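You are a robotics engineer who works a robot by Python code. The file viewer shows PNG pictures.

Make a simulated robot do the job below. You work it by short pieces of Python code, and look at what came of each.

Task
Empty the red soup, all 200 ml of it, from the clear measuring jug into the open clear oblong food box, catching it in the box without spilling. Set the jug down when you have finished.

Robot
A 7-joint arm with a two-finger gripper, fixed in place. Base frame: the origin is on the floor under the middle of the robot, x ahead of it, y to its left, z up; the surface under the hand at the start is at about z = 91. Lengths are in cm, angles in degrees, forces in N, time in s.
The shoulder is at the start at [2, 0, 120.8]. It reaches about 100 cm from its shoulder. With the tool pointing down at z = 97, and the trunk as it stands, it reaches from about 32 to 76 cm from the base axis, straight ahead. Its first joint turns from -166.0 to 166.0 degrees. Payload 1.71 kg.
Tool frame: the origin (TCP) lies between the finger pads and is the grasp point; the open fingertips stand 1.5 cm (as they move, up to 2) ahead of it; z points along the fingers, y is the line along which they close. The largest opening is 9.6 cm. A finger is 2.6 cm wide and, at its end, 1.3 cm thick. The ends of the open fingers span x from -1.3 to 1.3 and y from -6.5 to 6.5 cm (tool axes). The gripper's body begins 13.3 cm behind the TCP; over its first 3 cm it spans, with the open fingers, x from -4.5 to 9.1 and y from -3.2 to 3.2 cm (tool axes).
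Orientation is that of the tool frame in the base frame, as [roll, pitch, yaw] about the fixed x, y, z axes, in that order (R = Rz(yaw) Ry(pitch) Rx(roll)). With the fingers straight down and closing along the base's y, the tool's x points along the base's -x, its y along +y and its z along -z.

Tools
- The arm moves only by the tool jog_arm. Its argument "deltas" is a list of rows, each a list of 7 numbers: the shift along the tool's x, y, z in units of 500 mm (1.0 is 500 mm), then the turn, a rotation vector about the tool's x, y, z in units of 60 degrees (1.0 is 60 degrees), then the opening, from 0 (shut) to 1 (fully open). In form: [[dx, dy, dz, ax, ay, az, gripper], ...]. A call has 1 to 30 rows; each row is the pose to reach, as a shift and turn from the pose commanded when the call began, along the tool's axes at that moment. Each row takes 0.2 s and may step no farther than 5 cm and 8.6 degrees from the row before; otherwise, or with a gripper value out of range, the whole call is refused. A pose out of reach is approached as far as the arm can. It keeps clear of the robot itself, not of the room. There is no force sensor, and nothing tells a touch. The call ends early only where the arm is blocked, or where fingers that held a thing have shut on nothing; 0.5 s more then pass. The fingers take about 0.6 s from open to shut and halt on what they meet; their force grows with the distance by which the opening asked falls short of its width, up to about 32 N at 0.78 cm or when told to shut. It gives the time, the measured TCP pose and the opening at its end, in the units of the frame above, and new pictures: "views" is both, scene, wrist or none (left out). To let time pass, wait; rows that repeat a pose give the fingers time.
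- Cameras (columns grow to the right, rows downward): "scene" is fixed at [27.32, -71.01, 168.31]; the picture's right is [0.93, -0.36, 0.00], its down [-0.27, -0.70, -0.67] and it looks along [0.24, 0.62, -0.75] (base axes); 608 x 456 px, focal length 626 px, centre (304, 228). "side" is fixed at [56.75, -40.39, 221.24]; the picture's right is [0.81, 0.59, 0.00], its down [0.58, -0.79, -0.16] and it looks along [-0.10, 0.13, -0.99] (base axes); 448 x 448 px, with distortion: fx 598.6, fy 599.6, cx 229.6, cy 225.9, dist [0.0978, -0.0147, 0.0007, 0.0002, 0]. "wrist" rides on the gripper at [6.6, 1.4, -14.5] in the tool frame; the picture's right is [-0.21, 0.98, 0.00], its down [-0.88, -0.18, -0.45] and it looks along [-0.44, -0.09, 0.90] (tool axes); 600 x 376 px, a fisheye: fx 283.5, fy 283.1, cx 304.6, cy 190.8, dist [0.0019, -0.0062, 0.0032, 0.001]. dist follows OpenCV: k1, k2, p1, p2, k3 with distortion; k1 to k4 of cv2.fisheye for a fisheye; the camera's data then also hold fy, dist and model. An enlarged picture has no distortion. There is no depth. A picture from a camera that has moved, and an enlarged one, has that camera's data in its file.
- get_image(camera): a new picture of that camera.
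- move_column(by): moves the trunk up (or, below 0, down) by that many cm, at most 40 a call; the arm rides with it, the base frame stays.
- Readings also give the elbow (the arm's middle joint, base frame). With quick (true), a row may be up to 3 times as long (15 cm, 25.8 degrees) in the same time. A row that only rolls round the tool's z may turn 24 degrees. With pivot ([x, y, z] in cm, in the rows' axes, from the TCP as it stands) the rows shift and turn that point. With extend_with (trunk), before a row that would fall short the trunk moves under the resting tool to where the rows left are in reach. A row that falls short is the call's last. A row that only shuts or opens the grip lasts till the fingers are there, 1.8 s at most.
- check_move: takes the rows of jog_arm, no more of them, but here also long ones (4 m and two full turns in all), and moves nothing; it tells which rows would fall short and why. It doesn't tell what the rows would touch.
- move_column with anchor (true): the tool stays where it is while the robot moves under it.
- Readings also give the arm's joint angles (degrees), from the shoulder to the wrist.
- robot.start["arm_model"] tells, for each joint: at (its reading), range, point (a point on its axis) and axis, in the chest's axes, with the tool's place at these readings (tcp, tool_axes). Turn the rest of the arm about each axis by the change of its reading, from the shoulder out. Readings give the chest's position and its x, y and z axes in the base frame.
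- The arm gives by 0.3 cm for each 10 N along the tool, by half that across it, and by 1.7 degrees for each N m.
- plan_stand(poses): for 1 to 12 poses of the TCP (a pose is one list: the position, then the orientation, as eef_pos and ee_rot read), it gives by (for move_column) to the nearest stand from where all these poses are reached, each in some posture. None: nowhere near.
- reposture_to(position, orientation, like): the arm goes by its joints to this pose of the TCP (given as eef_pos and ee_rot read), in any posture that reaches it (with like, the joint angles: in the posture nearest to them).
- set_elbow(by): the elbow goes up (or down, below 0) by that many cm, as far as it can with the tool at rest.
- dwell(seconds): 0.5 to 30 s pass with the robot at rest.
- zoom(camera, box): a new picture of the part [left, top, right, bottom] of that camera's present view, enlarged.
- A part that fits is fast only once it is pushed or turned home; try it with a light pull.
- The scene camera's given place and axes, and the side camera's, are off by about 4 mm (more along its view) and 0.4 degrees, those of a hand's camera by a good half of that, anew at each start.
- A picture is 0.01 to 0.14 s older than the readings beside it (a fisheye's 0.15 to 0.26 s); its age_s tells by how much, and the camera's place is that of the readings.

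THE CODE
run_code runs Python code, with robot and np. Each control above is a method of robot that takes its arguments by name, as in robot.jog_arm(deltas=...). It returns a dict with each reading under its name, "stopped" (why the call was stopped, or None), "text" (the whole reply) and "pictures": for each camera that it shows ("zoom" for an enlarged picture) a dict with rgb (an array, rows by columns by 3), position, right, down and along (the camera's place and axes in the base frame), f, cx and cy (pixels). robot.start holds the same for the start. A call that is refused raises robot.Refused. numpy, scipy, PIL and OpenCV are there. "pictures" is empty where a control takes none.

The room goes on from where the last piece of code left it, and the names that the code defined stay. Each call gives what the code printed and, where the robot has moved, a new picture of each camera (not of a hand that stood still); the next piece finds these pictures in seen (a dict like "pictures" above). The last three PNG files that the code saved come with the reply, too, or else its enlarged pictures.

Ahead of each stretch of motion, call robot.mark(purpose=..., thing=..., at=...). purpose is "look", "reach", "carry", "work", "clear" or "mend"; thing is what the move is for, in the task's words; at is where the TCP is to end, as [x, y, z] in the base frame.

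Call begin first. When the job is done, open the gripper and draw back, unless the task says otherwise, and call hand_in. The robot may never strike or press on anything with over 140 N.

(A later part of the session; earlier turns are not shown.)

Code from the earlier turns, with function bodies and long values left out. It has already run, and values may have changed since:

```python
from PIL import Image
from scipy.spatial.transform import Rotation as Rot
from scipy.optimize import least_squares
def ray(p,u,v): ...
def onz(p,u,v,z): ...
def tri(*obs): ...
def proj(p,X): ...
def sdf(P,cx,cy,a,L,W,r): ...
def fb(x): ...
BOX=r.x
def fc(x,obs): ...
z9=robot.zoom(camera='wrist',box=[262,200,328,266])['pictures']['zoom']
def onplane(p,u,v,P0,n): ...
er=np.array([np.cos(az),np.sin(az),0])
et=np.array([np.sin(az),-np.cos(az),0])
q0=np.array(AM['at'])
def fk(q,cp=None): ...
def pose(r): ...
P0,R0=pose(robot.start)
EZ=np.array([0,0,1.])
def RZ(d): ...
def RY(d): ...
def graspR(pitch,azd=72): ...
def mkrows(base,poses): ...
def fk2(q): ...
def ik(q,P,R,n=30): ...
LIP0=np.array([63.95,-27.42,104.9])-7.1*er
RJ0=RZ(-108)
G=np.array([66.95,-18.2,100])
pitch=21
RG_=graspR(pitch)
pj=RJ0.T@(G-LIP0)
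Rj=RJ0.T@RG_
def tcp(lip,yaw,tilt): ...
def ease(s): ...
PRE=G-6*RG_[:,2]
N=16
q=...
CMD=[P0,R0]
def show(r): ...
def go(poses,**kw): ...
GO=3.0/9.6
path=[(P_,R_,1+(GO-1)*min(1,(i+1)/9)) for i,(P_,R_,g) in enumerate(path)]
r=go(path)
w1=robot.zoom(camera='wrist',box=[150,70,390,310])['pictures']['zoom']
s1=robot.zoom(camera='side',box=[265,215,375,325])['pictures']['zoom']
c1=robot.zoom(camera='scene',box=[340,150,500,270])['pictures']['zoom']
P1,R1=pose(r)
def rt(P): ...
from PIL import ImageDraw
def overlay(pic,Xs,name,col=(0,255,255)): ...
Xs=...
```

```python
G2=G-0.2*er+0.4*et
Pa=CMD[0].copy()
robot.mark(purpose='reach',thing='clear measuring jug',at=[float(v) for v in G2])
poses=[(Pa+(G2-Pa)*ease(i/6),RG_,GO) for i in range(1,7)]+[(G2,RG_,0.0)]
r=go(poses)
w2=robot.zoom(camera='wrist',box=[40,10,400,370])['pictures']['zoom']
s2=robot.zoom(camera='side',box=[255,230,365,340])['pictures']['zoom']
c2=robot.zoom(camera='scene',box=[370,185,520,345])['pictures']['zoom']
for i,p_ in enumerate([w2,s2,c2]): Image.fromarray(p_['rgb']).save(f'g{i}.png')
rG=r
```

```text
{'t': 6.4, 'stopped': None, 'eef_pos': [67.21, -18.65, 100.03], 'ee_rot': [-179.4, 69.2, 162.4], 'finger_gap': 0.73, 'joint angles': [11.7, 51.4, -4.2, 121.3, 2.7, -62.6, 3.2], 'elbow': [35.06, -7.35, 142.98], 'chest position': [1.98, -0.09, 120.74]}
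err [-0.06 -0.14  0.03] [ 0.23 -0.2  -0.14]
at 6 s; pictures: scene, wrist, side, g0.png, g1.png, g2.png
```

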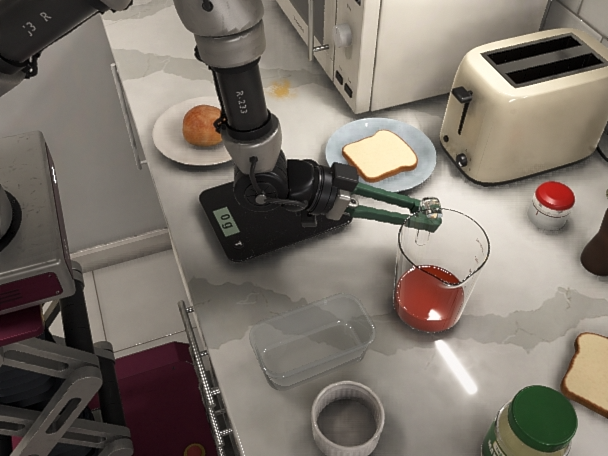

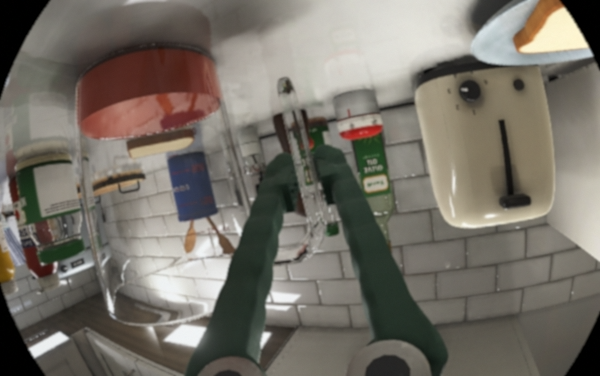

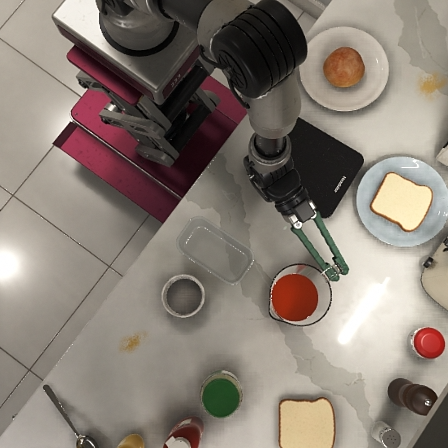

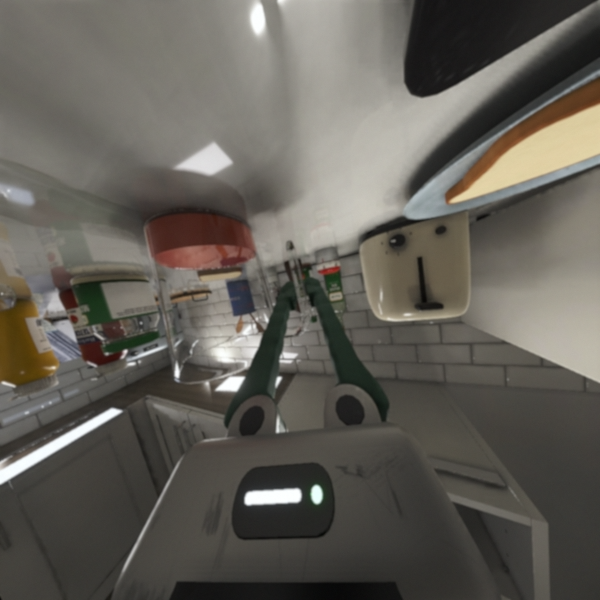

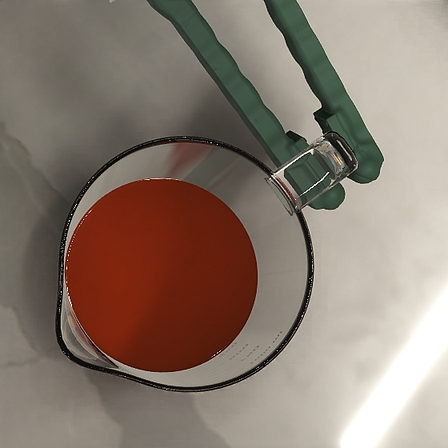

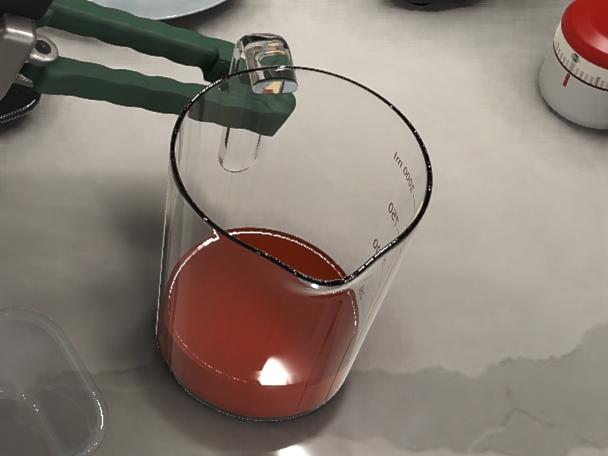

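```python
wG=seen['wrist']
robot.mark(purpose='carry',thing='clear measuring jug',at=[float(v) for v in G2+4*EZ])
poses=[(G2+4*EZ*ease(i/6),RG_,0.0) for i in range(1,7)]
r=go(poses)
s3=robot.zoom(camera='side',box=[255,230,365,340])['pictures']['zoom']
c3=robot.zoom(camera='scene',box=[370,170,520,330])['pictures']['zoom']
w3=robot.get_image(camera='wrist')['pictures']['wrist']
Image.fromarray(np.hstack([wG['rgb'][20:350,50:380],w3['rgb'][20:350,50:380]])).resize((1320,660),Image.BICUBIC).save('g0.png')
for i,p_ in enumerate([s3,c3]): Image.fromarray(p_['rgb']).save(f'g{i+1}.png')
```

```text
{'t': 8.1, 'stopped': None, 'eef_pos': [67.14, -18.53, 103.95], 'ee_rot': [179.3, 68.9, 161.4], 'finger_gap': 0.58, 'joint angles': [11.9, 45.5, -4.3, 122.9, 2.0, -58.1, 3.4], 'elbow': [32.63, -6.74, 146.22], 'chest position': [2.04, -0.1, 120.73]}
err [-0.13 -0.02 -0.05] [-0.14  0.1   0.22]
at 8 s; pictures: scene, wrist, side, g0.png, g1.png, g2.png
```

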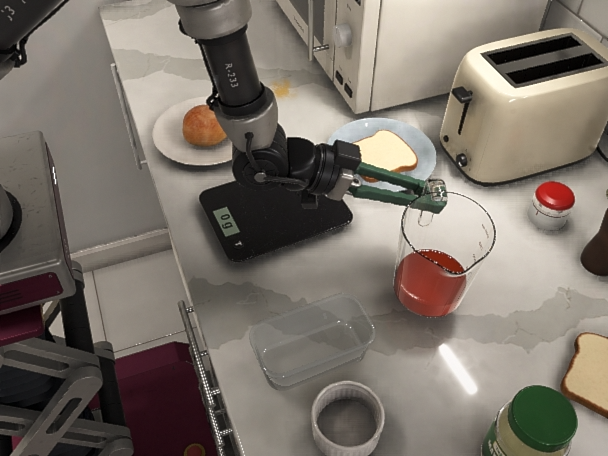

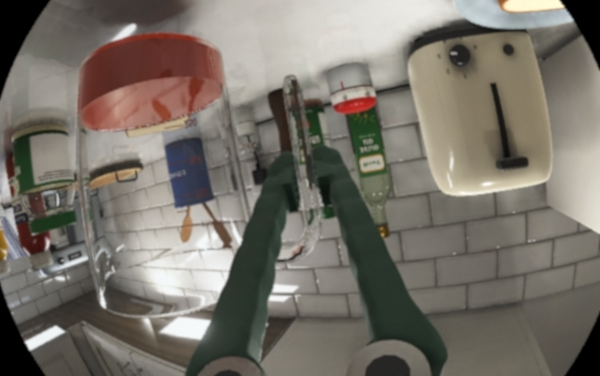

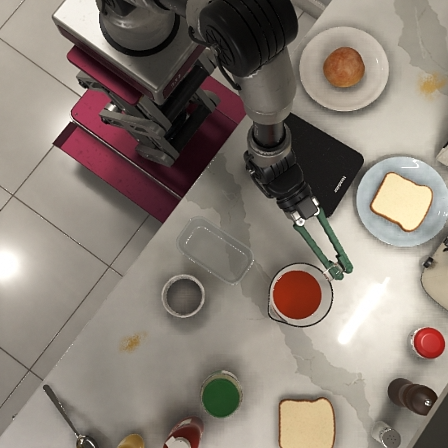

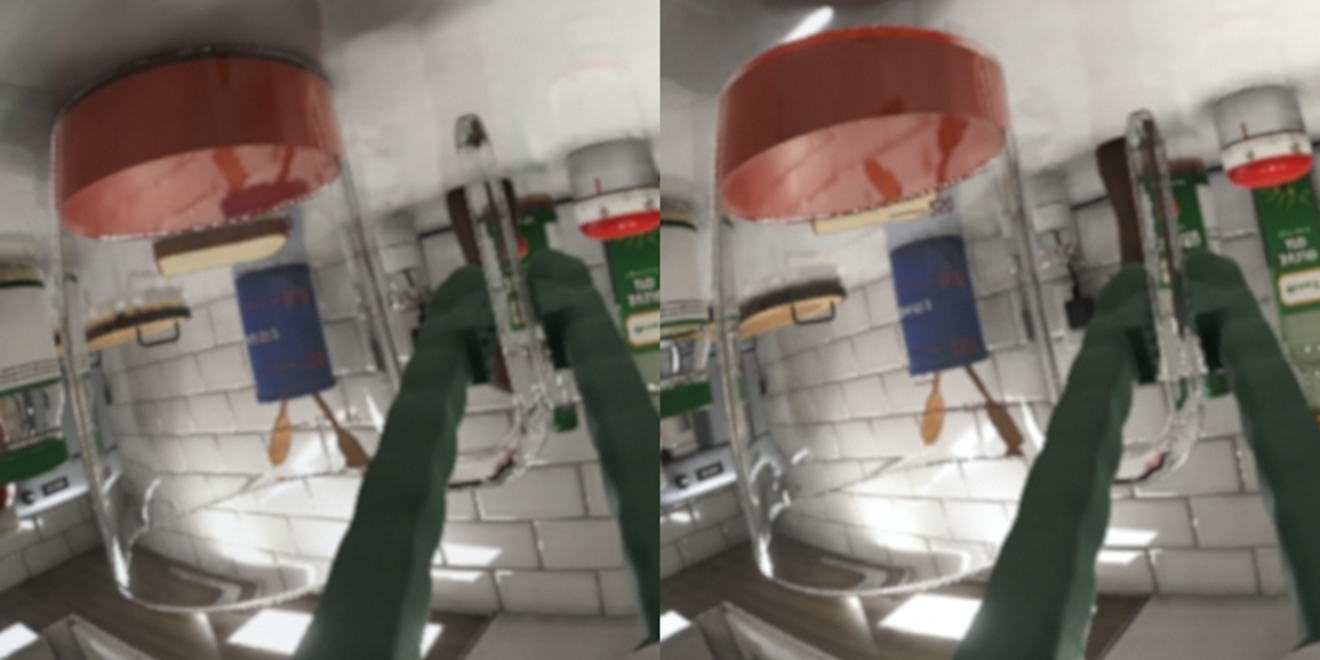

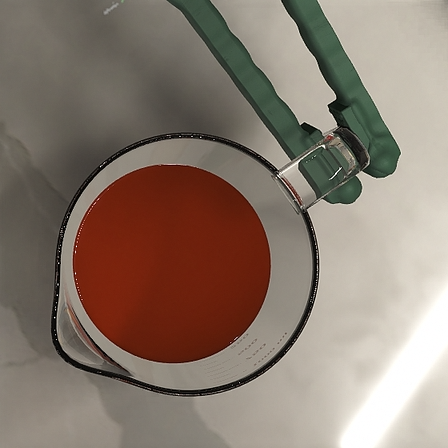

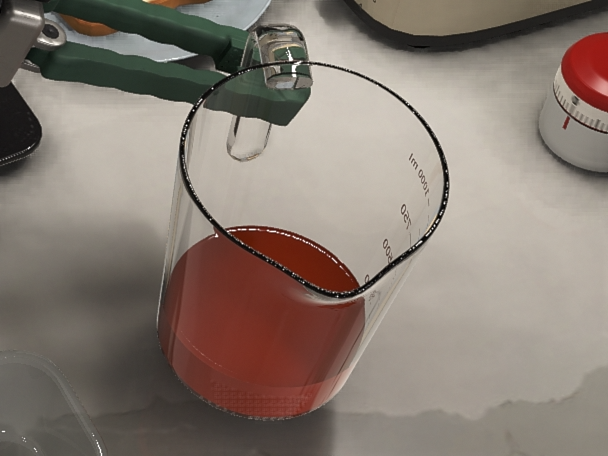

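```python
sp0=tri((c2,331,285),(s2,65,354))[0];sp1=tri((c3,346,296),(s3,61,357))[0]
print(sp0,sp1,sp1-sp0,(sp1-sp0)@er,(sp1-sp0)@et)
h0=tri((c2,273,69),(s2,289,192))[0];h1=tri((c3,287,62),(s3,291,189))[0];print(h0,h1,h1-h0)
print('sag',np.degrees(np.arctan2((h1-h0)[2]-(sp1-sp0)[2],13)))
# volume held against tilt
g=np.mgrid[-7:7.5:0.12,-6:6:0.12,0.3:14.1:0.12].reshape(3,-1).T
def rad(z,ang,off=0): return 4.88+off+0.95*z/14.1+1.15*np.clip((z-10.6)/3.5,0,1)**1.5*np.clip(1-np.abs(ang)/0.6,0,1)
ins=g[np.hypot(g[:,0],g[:,1])<rad(g[:,2],np.arctan2(g[:,1],g[:,0]))]-[7.0,0,14.1]
print('vol at 2.6cm',(ins[:,2]<-14.1+2.9).sum()*.12**3)
TT=np.arange(50,92,2);VV=[]
for t in TT:
    VV.append(((ins@RY(t).T)[:,2]<0).sum()*.12**3)
print(dict(zip(TT.tolist(),np.round(VV).tolist())))
zz,aa=np.meshgrid(np.linspace(0,14.1,30),np.linspace(-np.pi,np.pi,73));rr=rad(zz,aa,.2)
SH=np.stack([rr*np.cos(aa)-7.1,rr*np.sin(aa),zz-14.1],-1).reshape(-1,3)
def clear(lip,yaw,tilt):
    W=SH@(RZ(yaw)@RY(tilt)).T+lip
    d=np.array([sdf(w,*BOX[:6]) for w in W[W[:,2]<104]]);z=W[W[:,2]<104][:,2]
    return round(float(np.min(np.hypot(np.maximum(np.abs(d+.3)-.3,0),np.maximum(z-BOX[6],0)))),1) if len(z) else 9,round(float(W[:,2].min()),1)
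LIP0=sp0-0.3*er+np.array([-.1,0,0])
pj=RJ0.T@(G2-LIP0);Rj=RJ0.T@RG_;print('pj',pj)
YAW=-178.0
cj=np.array([-7.1,0,-12.])
Ca=LIP0+4*EZ+RJ0@cj
LA=np.array([49.2,-29.2,102.5]);TA=50
Cb=LA+RZ(YAW)@RY(TA)@cj
N=24;carry=[];q=np.array(r['joint angles'])
for i in range(1,N+1):
    s=i/N;yaw=-108+(YAW+108)*ease(min(1,s/0.85));tilt=TA*ease(max(0,(s-.25)/.75))
    lip=Ca+(Cb-Ca)*ease(s)-RZ(yaw)@RY(tilt)@cj
    P_,R_=tcp(lip,yaw,tilt);carry.append((P_,R_,0.));q=ik(q,P_,R_)
    if i%2==0: print(round(yaw),round(tilt),'lip',lip,'tcp',P_,'cam',P_+R_@[9.1,0,-14],clear(lip,yaw,tilt),q.round(0))
print(robot.check_move(deltas=mkrows(CMD,carry+[(*tcp([48,-29.2,99],YAW,t),0) for t in(65,80,95,110,120,128)]))['text'])
```

```text
[ 61.97 -34.16 104.98] [ 61.81 -34.57 107.86] [-0.16 -0.41  2.88] -0.43778316348398416 -0.026348683659664716
[ 66.07 -21.67 104.91] [ 65.78 -22.18 108.94] [-0.3  -0.51  4.03]
sag 5.041607788271933
vol at 2.6cm 206.10719999999998
{50: 472.0, 52: 423.0, 54: 375.0, 56: 329.0, 58: 286.0, 60: 244.0, 62: 206.0, 64: 170.0, 66: 137.0, 68: 106.0, 70: 79.0, 72: 56.0, 74: 36.0, 76: 20.0, 78: 7.0, 80: 1.0, 82: 0.0, 84: 0.0, 86: 0.0, 88: 0.0, 90: 0.0}
pj [-16.85   0.3   -4.98]
-110 0 lip [ 61.53 -34.39 109.04] tcp [ 67.55 -18.65 104.06] cam [ 52.19 -13.09 100.59] (6.0, 94.9) [ 11.  46.  -5. 122.   5. -57.   2.]
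-115 0 lip [ 60.89 -34.2  109.22] tcp [ 68.29 -19.06 104.24] cam [ 53.49 -12.16 100.76] (5.9, 95.1) [  8.  46.  -5. 120.  14. -55.   0.]
-123 0 lip [ 59.98 -33.83 109.48] tcp [ 69.32 -19.8  104.51] cam [ 55.56 -11.   101.03] (5.8, 95.4) [  4.  47.  -6. 116.  27. -52.  -4.]
-132 2 lip [ 58.73 -33.51 109.6 ] tcp [ 70.29 -21.06 105.13] cam [ 58.2  -10.08 101.65] (5.8, 95.6) [  0.  48.  -8. 110.  42. -49.  -8.]
-142 6 lip [ 56.99 -33.24 109.35] tcp [ 70.8  -22.82 106.25] cam [ 61.04  -9.72 102.79] (5.7, 95.6) [ -1.  49.  -9. 104.  57. -47. -12.]
-152 13 lip [ 54.96 -32.69 108.7 ] tcp [ 70.61 -24.77 107.63] cam [ 63.67  -9.97 104.24] (5.6, 95.4) [ -1.  49.  -9.  99.  69. -49. -14.]
-162 21 lip [ 52.98 -31.77 107.69] tcp [ 69.7  -26.54 109.04] cam [ 65.74 -10.65 105.79] (5.4, 95.2) [ -1.  49.  -8.  96.  78. -52. -11.]
-170 29 lip [ 51.36 -30.62 106.4 ] tcp [ 68.28 -27.83 110.27] cam [ 67.01 -11.46 107.23] (5.1, 95.1) [ -0.  49.  -8.  95.  82. -56.  -5.]
-175 37 lip [ 50.26 -29.61 105.02] tcp [ 66.67 -28.57 111.2 ] cam [ 67.43 -12.12 108.42] (4.7, 95.0) [ -0.  49.  -8.  96.  84. -58.   4.]
-178 44 lip [ 49.61 -29.13 103.76] tcp [ 65.23 -28.86 111.8 ] cam [ 67.04 -12.46 109.28] (4.3, 95.0) [ -1.  48.  -9.  98.  83. -60.  13.]
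-178 48 lip [ 49.29 -29.18 102.85] tcp [ 64.22 -28.96 112.11] cam [ 66.25 -12.55 109.8 ] (4.0, 95.0) [ -1.  47. -10. 102.  80. -61.  21.]
-178 50 lip [ 49.2 -29.2 102.5] tcp [ 63.84 -28.99 112.21] cam [ 65.94 -12.58 109.97] (3.8, 95.0) [ -1.  46. -10. 103.  79. -61.  23.]
every row is in reach
at 8 s; pictures: scene, wrist, side
```

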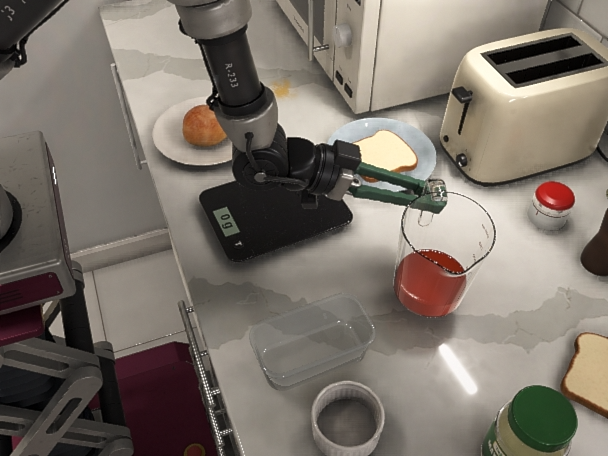

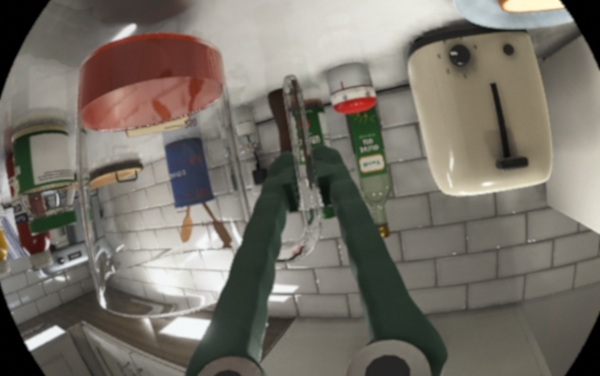

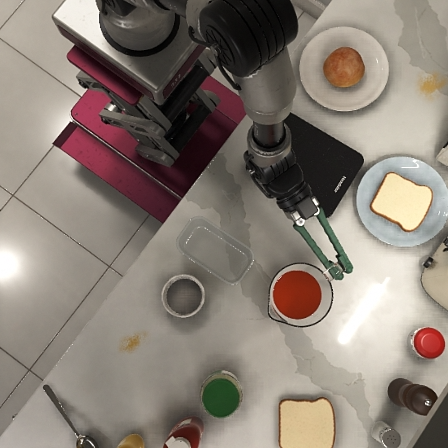

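```python
LA=np.array([49.0,-29.2,102.8]);TA=48
Cb=LA+RZ(YAW)@RY(TA)@cj
N=24;carry=[]
for i in range(1,N+1):
    s=i/N;yaw=-108+(YAW+108)*ease(min(1,s/0.85));tilt=TA*ease(max(0,(s-.25)/.75))
    lip=Ca+(Cb-Ca)*ease(s)-RZ(yaw)@RY(tilt)@cj
    carry.append((*tcp(lip,yaw,tilt),0.))
robot.mark(purpose='carry',thing='clear measuring jug',at=[float(v) for v in carry[-1][0]])
r=go(carry)
def look():
    s=robot.zoom(camera='side',box=[170,190,330,350])['pictures']['zoom']
    c=robot.zoom(camera='scene',box=[235,205,485,400])['pictures']['zoom']
    w=robot.zoom(camera='wrist',box=[40,170,230,360])['pictures']['zoom']
    for i,p_ in enumerate([s,c,w]): Image.fromarray(p_['rgb']).save(f'g{i}.png')
    return s,c,w
s4,c4,w4=look()
```

```text
{'t': 13.5, 'stopped': None, 'eef_pos': [63.87, -29.04, 112.02], 'ee_rot': [107.8, 38.5, 29.1], 'finger_gap': 0.55, 'joint angles': [-2.9, 46.7, -12.1, 102.7, 80.3, -59.0, 21.5], 'elbow': [33.98, 0.85, 145.57], 'chest position': [2.04, -0.11, 120.73]}
err [-0.1  -0.06  0.03] [ 0.05 -0.11  0.2 ]
at 14 s; pictures: scene, wrist, side, g0.png, g1.png, g2.png
```

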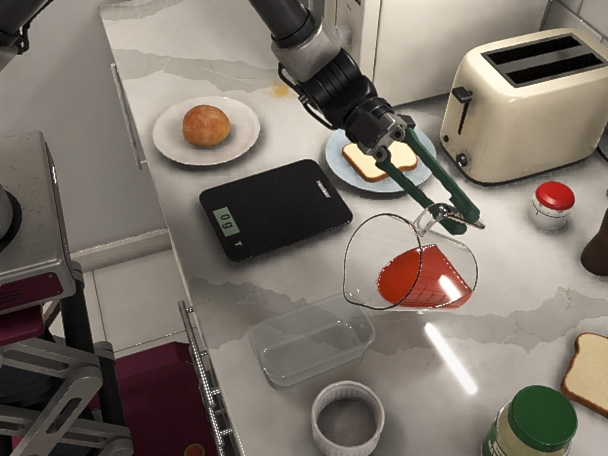

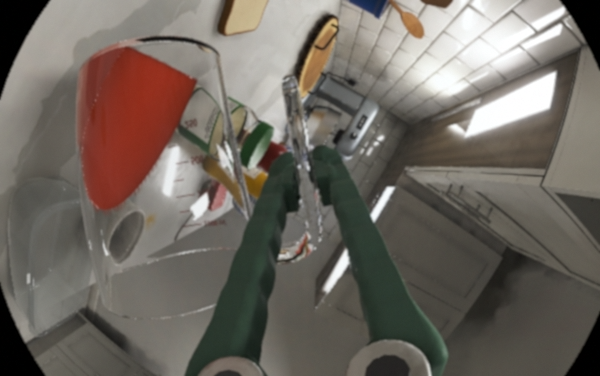

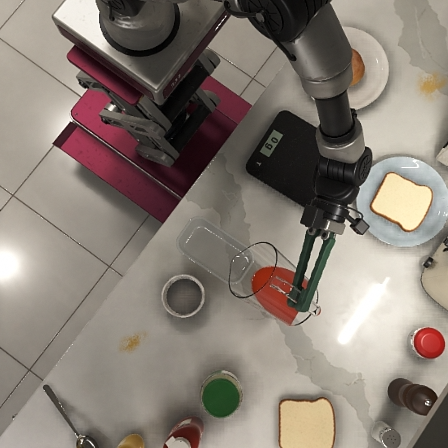

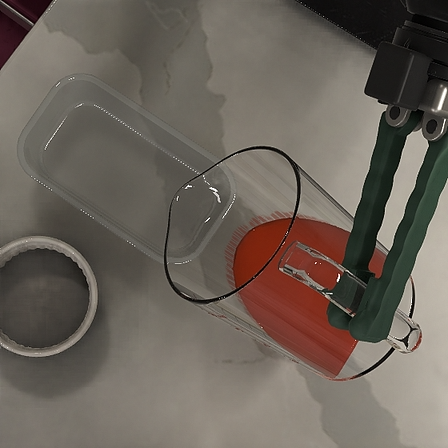

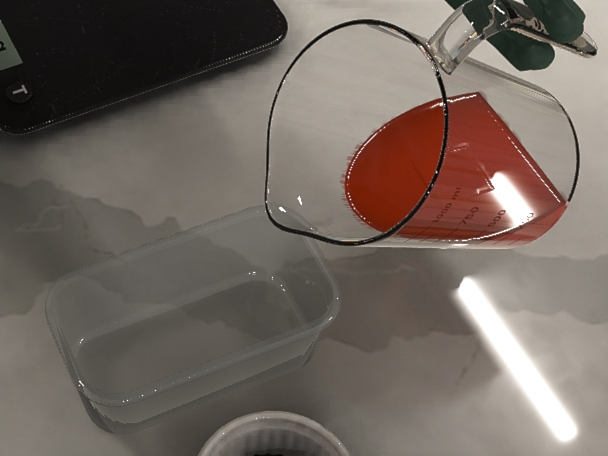

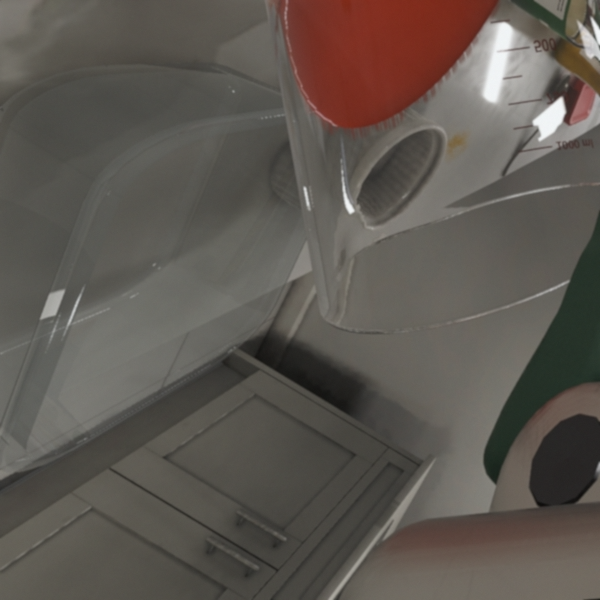

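```python
print(tri((c4,271,223),(s4,177,194)),tri((c4,271,223),(s4,177,194),(w4,325,319)))
ang=np.linspace(-np.pi,np.pi,121);rr=5.95+1.15*np.exp(-(ang/0.3)**2)
RIMJ=np.stack([rr*np.cos(ang)-7.1,rr*np.sin(ang),0*ang],1)
from scipy.spatial import cKDTree
angf=np.linspace(-np.pi,np.pi,3001);rrf=5.95+1.15*np.exp(-(angf/0.3)**2)
RIMF=np.stack([rrf*np.cos(angf)-7.1,rrf*np.sin(angf),0*angf],1)
obs=[(c4,[(267,205),(271,223),(290,231),(320,239),(352,243),(390,232),(425,200),(443,150),(446,110),(432,60),(400,30),(365,21),(325,33),(290,68),(271,115),(268,160)]),
(s4,[(177,194),(169,210),(166,245),(167,272),(180,293),(203,301),(235,291),(270,260),(292,220),(299,185),(290,158),(264,148),(235,154),(205,172)])]
def ff(x):
    R_=RZ(x[3])@RY(x[4])@Rot.from_euler('x',x[5],degrees=True).as_matrix()
    W=RIMF@R_.T+x[:3]
    return np.concatenate([cKDTree(proj(p_,W)).query(l)[0] for p_,l in obs])
f_=least_squares(ff,[*LA,YAW,TA+3,0.1],diff_step=None,x_scale=[1,1,1,5,5,5]);print(f_.x,f_.fun.round(1))
for t,z in[(55,101),(60,100),(62,99.5),(66,99),(70,98.7),(75,98.5),(80,98.5),(90,98.5),(120,98.5)]:
    print(t,z,clear(np.array([48,-29.2,z]),YAW,t))
```

```text
(array([ 49.41, -29.23, 101.62]), [0.06, 0.06]) (array([ 48.82, -29.29, 103.15]), [0.75, 0.75, 1.24])
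[  49.39  -29.33  102.1  -177.9    51.51   -1.45] [1.4 3.4 0.6 0.1 1.6 0.9 0.8 1.5 0.6 1.1 0.1 0.2 0.5 0.7 0.9 1.  1.5 0.6
 0.9 0.8 0.1 1.4 1.  0.1 1.1 0.4 0.6 3.3 2.5 1.6]
55 101 (2.5, 94.6)
60 100 (2.1, 94.7)
62 99.5 (1.9, 94.7)
66 99 (1.8, 95.1)
70 98.7 (1.9, 95.8)
75 98.5 (2.2, 96.8)
80 98.5 (2.6, 98.0)
90 98.5 (3.4, 98.4)
120 98.5 (3.4, 98.4)
at 14 s; pictures: none, as the robot has not moved
```

```python
x=f_.x;R_=RZ(x[3])@RY(x[4])@Rot.from_euler('x',x[5],degrees=True).as_matrix()
def boxrim():
    cx,cy,a_,L,W,r_,z=BOX;out=[]
    for k,(sx,sy) in enumerate([(1,1),(-1,1),(-1,-1),(1,-1)]):
        for t in np.linspace(0,np.pi/2,6)+k*np.pi/2: out.append([sx*(L/2-r_)+r_*np.cos(t),sy*(W/2-r_)+r_*np.sin(t),0])
    out+=[[u,s*W/2,0] for u in np.linspace(-5,5,11) for s in(1,-1)]
    return np.array(out)@RZ(np.degrees(a_)).T+[cx,cy,z]
Xs=np.r_[RIMJ[::2]@R_.T+x[:3],boxrim()]
for i,p_ in enumerate([s4,c4,w4]): overlay(p_,Xs,f'g{i}.png')
print(proj(w4,x[:3]),{k:v for k,v in w4.items() if k!='rgb'})
```

```text
[[329.  260.8]] {'position': array([ 65.17, -13.1 , 112.44]), 'right': array([ 0.51, -0.05,  0.86]), 'down': array([-0.85,  0.07,  0.51]), 'along': array([-0.09, -1.  , -0.01]), 'f': 424.4, 'cx': 714.4, 'cy': 93.7, 'age_s': 0.235}
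at 14 s; pictures: g0.png, g1.png, g2.png
```

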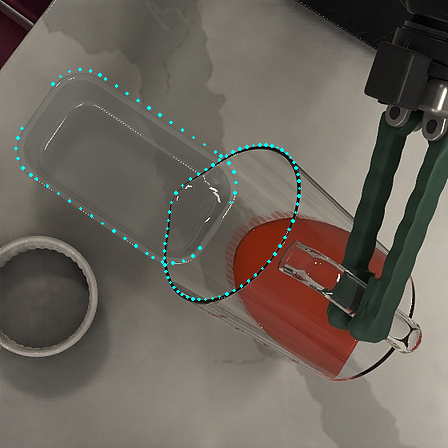

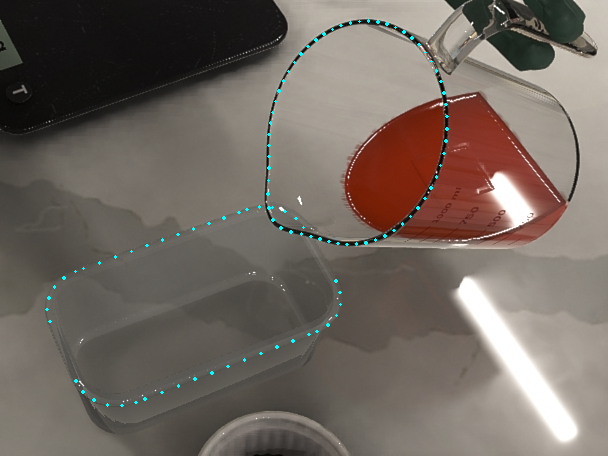

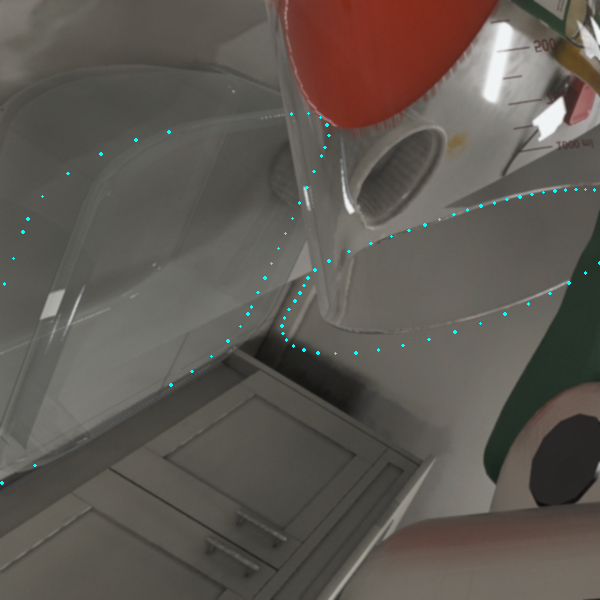

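```python
from scipy.interpolate import PchipInterpolator as PC
lipx=PC([48,57,66,80,100,130],[49.0,47.8,47.5,47.2,46.5,46.2]);lipz=PC([48,57,66,80,100,130],[102.8,100.9,99.7,99.0,98.8,98.8])
def pourpose(t): return (*tcp([float(lipx(t)),-29.2,float(lipz(t))],YAW,float(t)),0.)
sched=PC([0,.4,1.2,1.8,3,6],[48,49.5,55.5,58,61.5,70])
poses=[pourpose(sched(.2*i)) for i in range(1,31)]
robot.mark(purpose='work',thing='red soup into the clear oblong food box',at=[float(v) for v in pourpose(118)[0]])
r=go(poses)
s5,c5,w5=look()
```

```text
{'t': 20.2, 'stopped': None, 'eef_pos': [57.8, -29.11, 113.68], 'ee_rot': [97.5, 18.7, 24.5], 'finger_gap': 0.55, 'joint angles': [-3.5, 42.7, -13.4, 118.6, 66.7, -66.6, 58.0], 'elbow': [31.74, 0.79, 147.79], 'chest position': [2.04, -0.11, 120.74]}
err [-0.05  0.03  0.13] [-0.02  0.25 -0.11]
at 21 s; pictures: scene, wrist, side, g0.png, g1.png, g2.png
```

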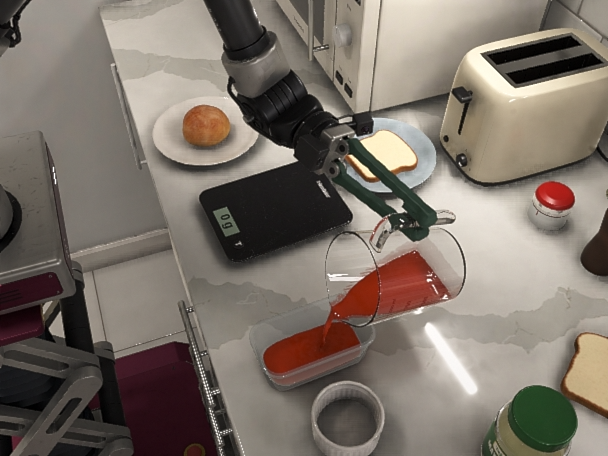

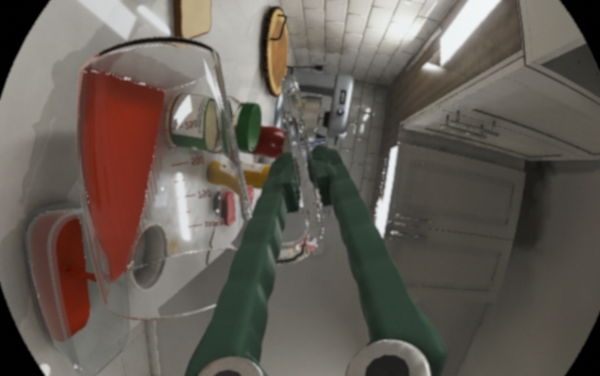

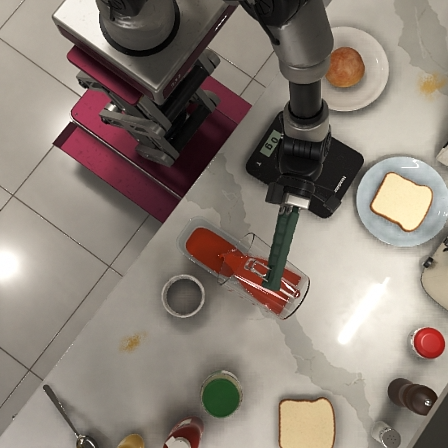

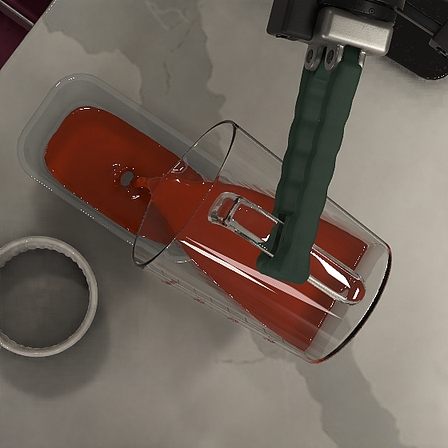

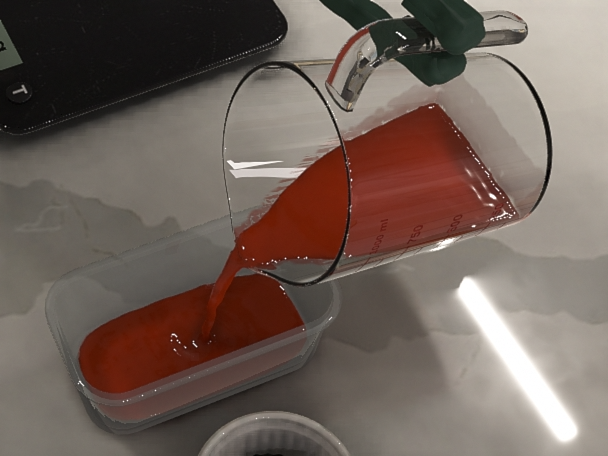

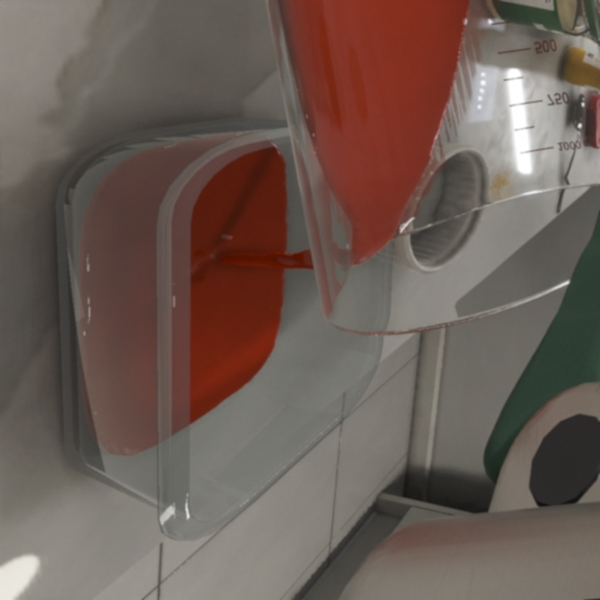

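```python
sched=PC([0,2,3.2,5.2,6],[70,79,88,112,116])
poses=[pourpose(sched(.2*i)) for i in range(1,31)]
ck=robot.check_move(deltas=mkrows(CMD,poses))['text'];print(ck)
if 'every row' in ck:
    r=go(poses)
    r=robot.dwell(seconds=2.5)
    s6,c6,w6=look()
```

```text
every row is in reach
{'t': 30.8, 'stopped': None, 'eef_pos': [43.33, -29.6, 116.29], 'ee_rot': [80.0, -23.9, 25.1], 'finger_gap': 0.55, 'joint angles': [-0.2, 45.5, -12.5, 142.1, 61.3, -95.1, 125.6], 'elbow': [33.3, -0.87, 146.29], 'chest position': [2.03, -0.1, 120.73]}
err [-0.05  0.    0.17] [-0.1   0.02 -0.26]
at 34 s; pictures: scene, wrist, side, g0.png, g1.png, g2.png
```

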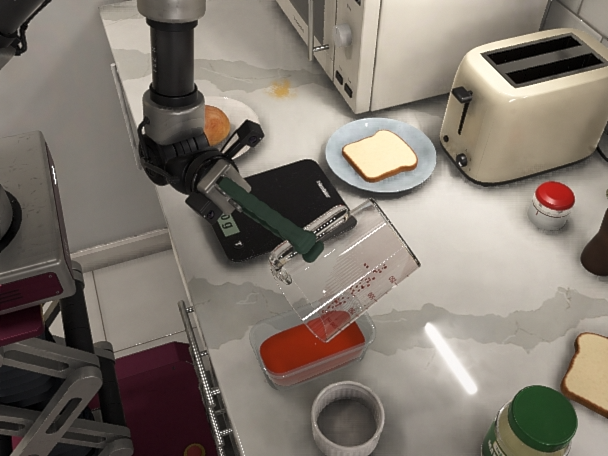

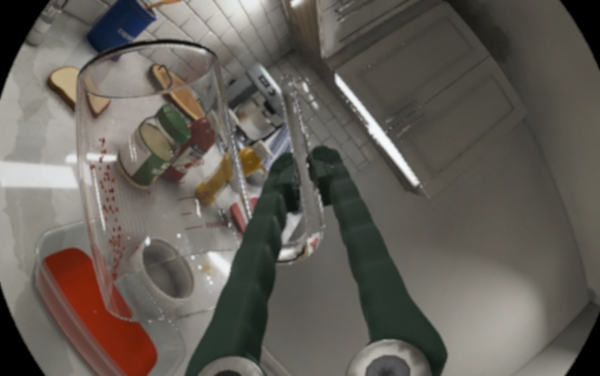

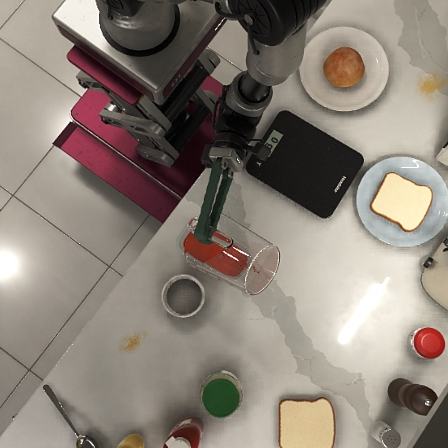

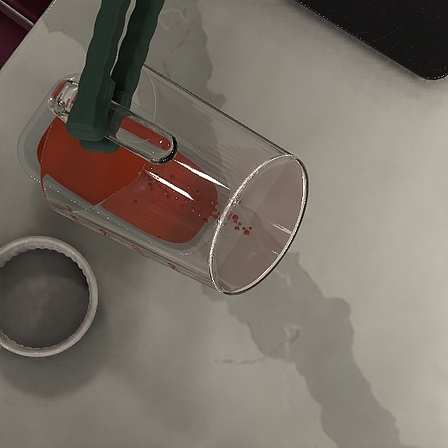

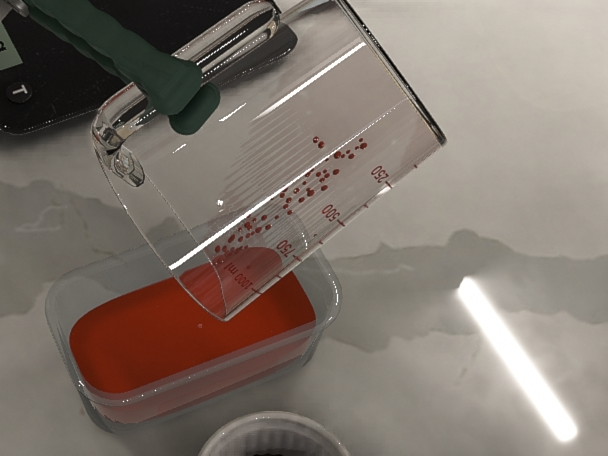

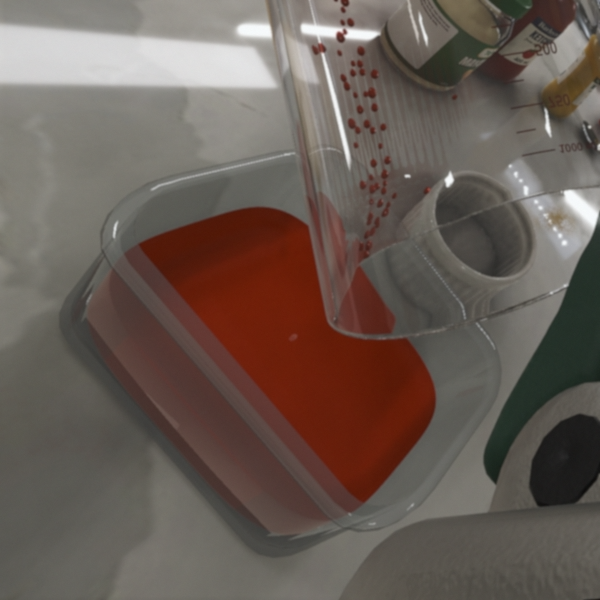

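```python
a0=robot.zoom(camera='scene',box=[290,230,430,350])['pictures']['zoom']
r=robot.dwell(seconds=3)
a1=robot.zoom(camera='scene',box=[290,230,430,350])['pictures']['zoom']
Image.fromarray(np.hstack([a0['rgb'],a1['rgb']])).save('g0.png')
```

```text
at 37 s; pictures: scene, wrist, side, g0.png
```

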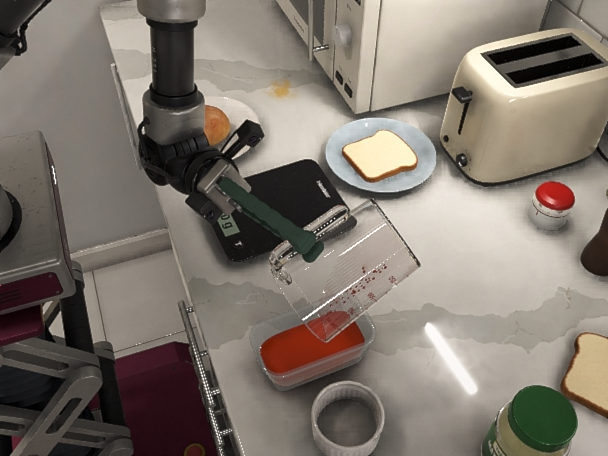

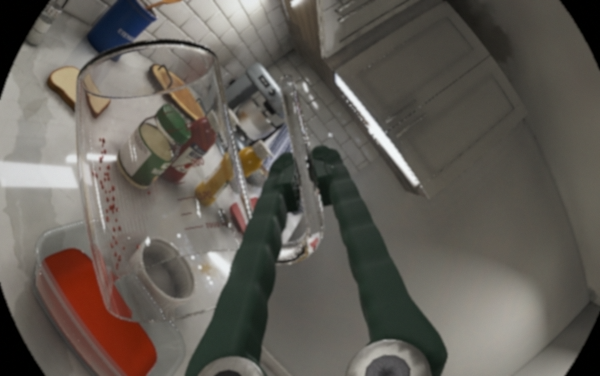

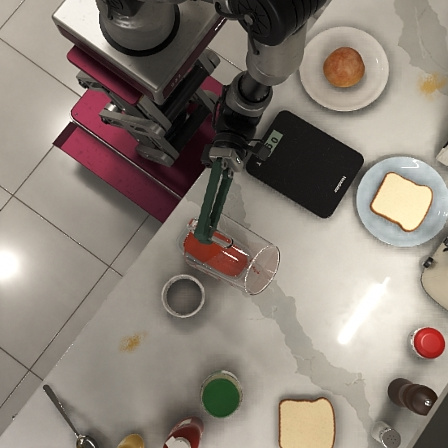

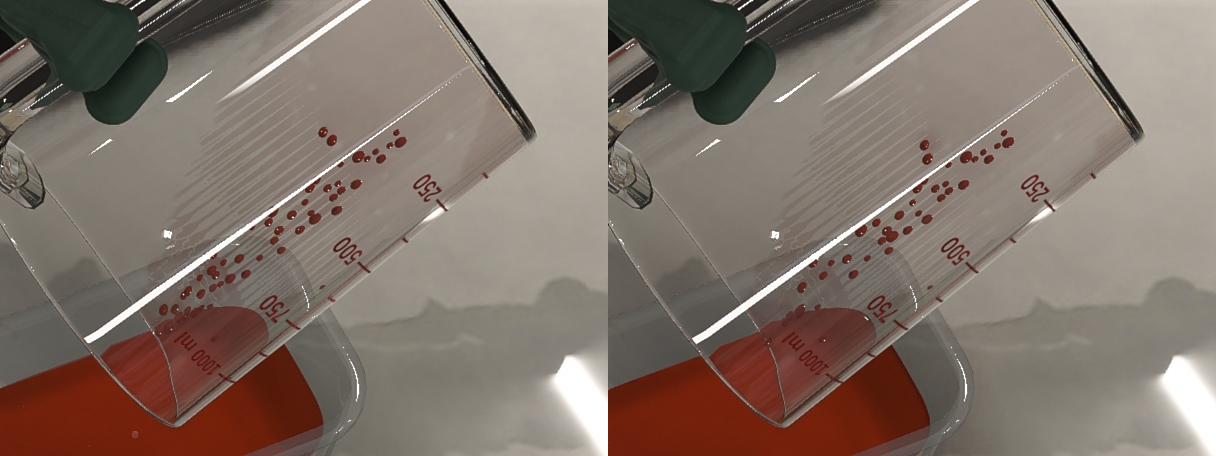

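```python
robot.dwell(seconds=6)
sched=PC([0,.6,2.4,2.8],[116,108,59,48])
back1=[pourpose(sched(.2*i)) for i in range(1,15)]
Cend=LIP0+2.2*EZ+RJ0@cj
tl=PC([0,.15,.45,.8,1],[48,35,14,0,-2.0])
N=16;back2=[]
for i in range(1,N+1):
    s=i/N;yaw=YAW+(-108-YAW)*ease(s);tilt=float(tl(s))
    lip=Cb+(Cend-Cb)*ease(s)+EZ*0.8*np.sin(np.pi*s)**2-RZ(yaw)@RY(tilt)@cj
    back2.append((*tcp(lip,yaw,tilt),0.))
    if i%3==1: print(clear(lip,yaw,tilt),back2[-1][0])
poses=back1+back2
prev=CMD;st=[]
for P_,R_,g_ in poses:
    st.append((np.linalg.norm(P_-prev[0]),np.degrees(Rot.from_matrix(prev[1].T@R_).magnitude())));prev=(P_,R_)
rows=np.array(mkrows(CMD,poses));print(np.max(st,0),60*np.linalg.norm(np.diff(rows[:,3:6],axis=0),axis=1).max())
ck=robot.check_move(deltas=mkrows(CMD,poses))['text'];print(ck)
if 'every row' in ck:
    robot.mark(purpose='carry',thing='clear measuring jug',at=[float(v) for v in G2])
    r=go(poses)
    s7=robot.zoom(camera='side',box=[255,230,365,340])['pictures']['zoom']
    c7=robot.zoom(camera='scene',box=[370,185,520,345])['pictures']['zoom']
    w7=robot.get_image(camera='wrist')['pictures']['wrist']
    Image.fromarray(np.hstack([wG['rgb'][20:350,50:380],w7['rgb'][20:350,50:380]])).resize((1320,660),Image.BICUBIC).save('g0.png')
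    for i,p_ in enumerate([s7,c7]): Image.fromarray(p_['rgb']).save(f'g{i+1}.png')
```

```text
(4.2, 95.0) [ 65.16 -28.89 111.78]
(5.1, 95.5) [ 68.25 -27.63 110.39]
(5.4, 95.5) [ 69.94 -24.68 108.1 ]
(5.6, 94.8) [ 69.62 -21.3  105.31]
(5.8, 93.8) [ 68.17 -19.02 102.86]
(5.9, 92.9) [ 67.34 -18.29 101.86]
[2.02 7.32] 8.051629401612617
every row is in reach
{'t': 49.1, 'stopped': None, 'eef_pos': [67.31, -18.15, 101.79], 'ee_rot': [-174.5, 69.0, 167.0], 'finger_gap': 0.55, 'joint angles': [7.0, 49.1, -9.0, 122.1, 3.6, -60.3, 4.8], 'elbow': [34.57, -4.73, 143.93], 'chest position': [2.02, -0.08, 120.71]}
err [-0.03  0.14 -0.07] [ 0.12 -0.08  0.08]
at 49 s; pictures: scene, wrist, side, g0.png, g1.png, g2.png
```

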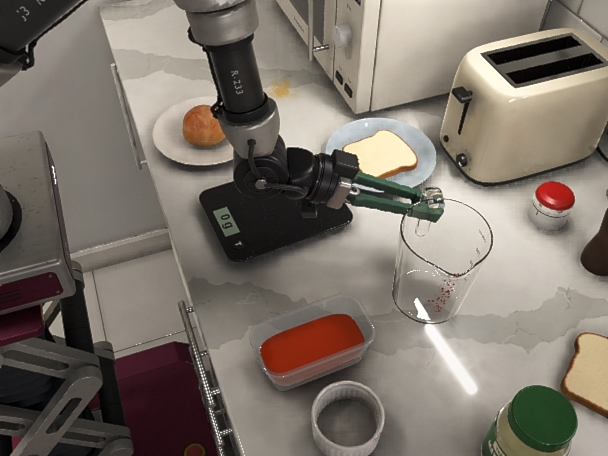

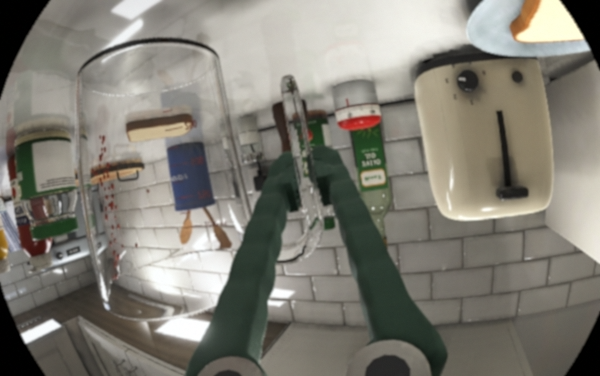

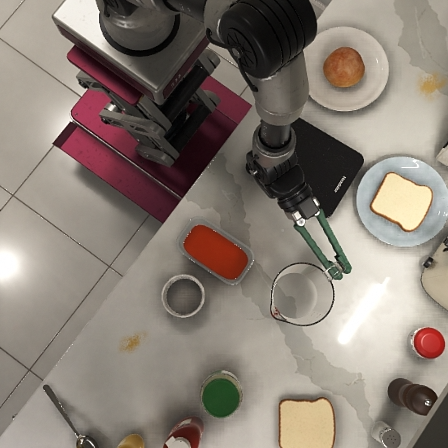

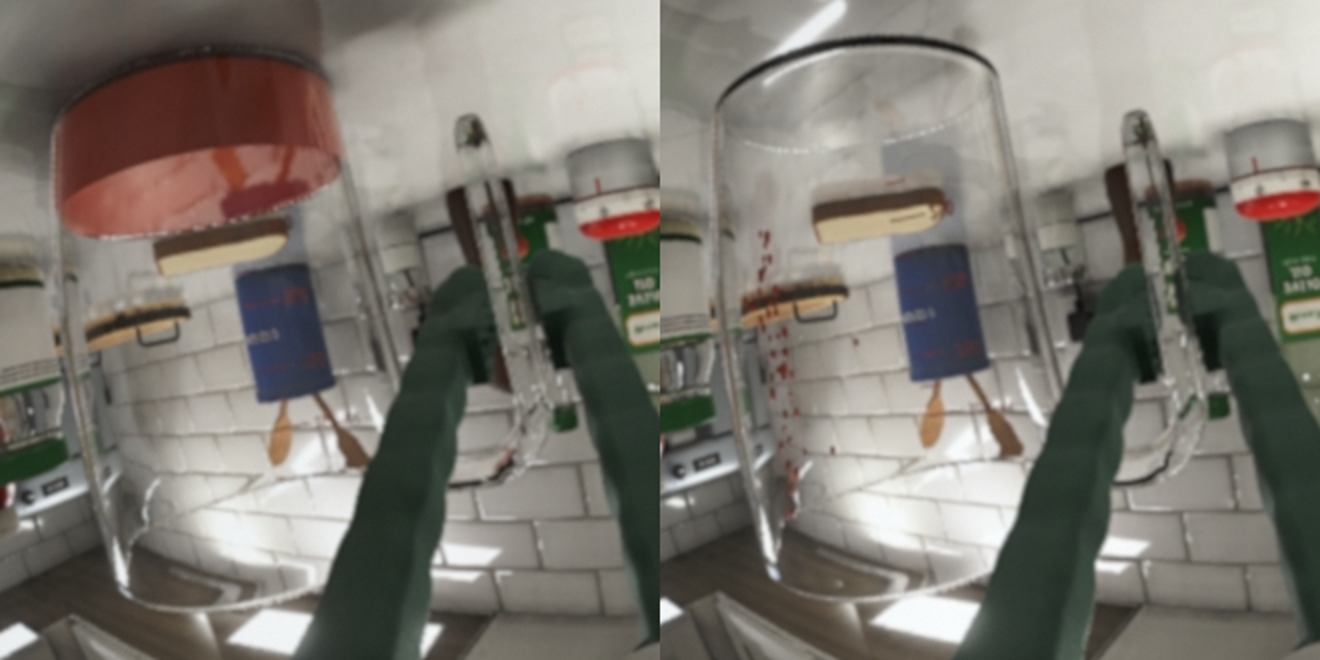

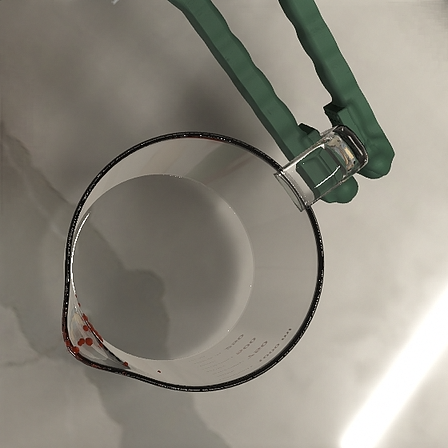

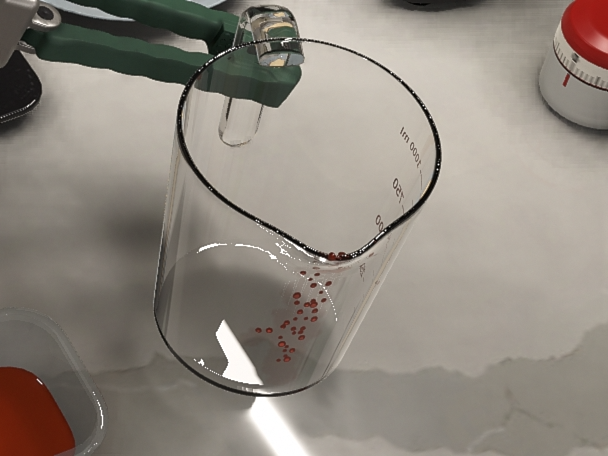

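```python
sp2=tri((c7,338,259),(s7,74,356))[0];h2=tri((c7,279,41),(s7,294,187))[0]
print(sp2-sp0,h2-h0)
dz=float(np.clip(((sp2-sp0)[2]+(h2-h0)[2])/2+0.12,1.5,2.1));print(dz)
Pa,Ra=CMD[0].copy(),CMD[1].copy();Pd=Pa-dz*EZ
robot.mark(purpose='carry',thing='clear measuring jug',at=[float(v) for v in Pd])
r=go([(Pa-dz*EZ*ease(i/5),Ra,0.) for i in range(1,6)])
c8=robot.zoom(camera='scene',box=[370,185,520,345])['pictures']['zoom']
robot.mark(purpose='clear',thing='clear measuring jug',at=[float(v) for v in Pd])
r=go([(Pd,Ra,1.5/9.6),(Pd,Ra,GO)])
s9=robot.zoom(camera='side',box=[255,230,365,340])['pictures']['zoom']
c9=robot.zoom(camera='scene',box=[370,185,520,345])['pictures']['zoom']
for i,p_ in enumerate([c8,s9,c9]): Image.fromarray(p_['rgb']).save(f'g{i}.png')
```

```text
[0.25 0.16 1.52] [-0.08 -0.02  2.02]
1.8865525621824188
{'t': 50.3, 'stopped': None, 'eef_pos': [67.2, -18.21, 100.12], 'ee_rot': [-173.1, 69.3, 168.2], 'finger_gap': 0.55, 'joint angles': [6.8, 51.8, -9.0, 121.3, 4.4, -62.5, 4.6], 'elbow': [35.63, -4.53, 142.65], 'chest position': [2.0, -0.08, 120.71]}
err [-0.14  0.08  0.15] [ 0.4  -0.43 -0.31]
{'t': 51.7, 'stopped': None, 'eef_pos': [67.11, -18.24, 100.07], 'ee_rot': [-174.6, 68.8, 166.8], 'finger_gap': 3.01, 'joint angles': [7.1, 51.5, -8.8, 121.3, 3.9, -61.7, 5.1], 'elbow': [35.47, -4.8, 142.91], 'chest position': [2.01, -0.09, 120.71]}
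err [-0.23  0.05  0.1 ] [0.2  0.12 0.13]
at 52 s; pictures: scene, wrist, side, g0.png, g1.png, g2.png
```

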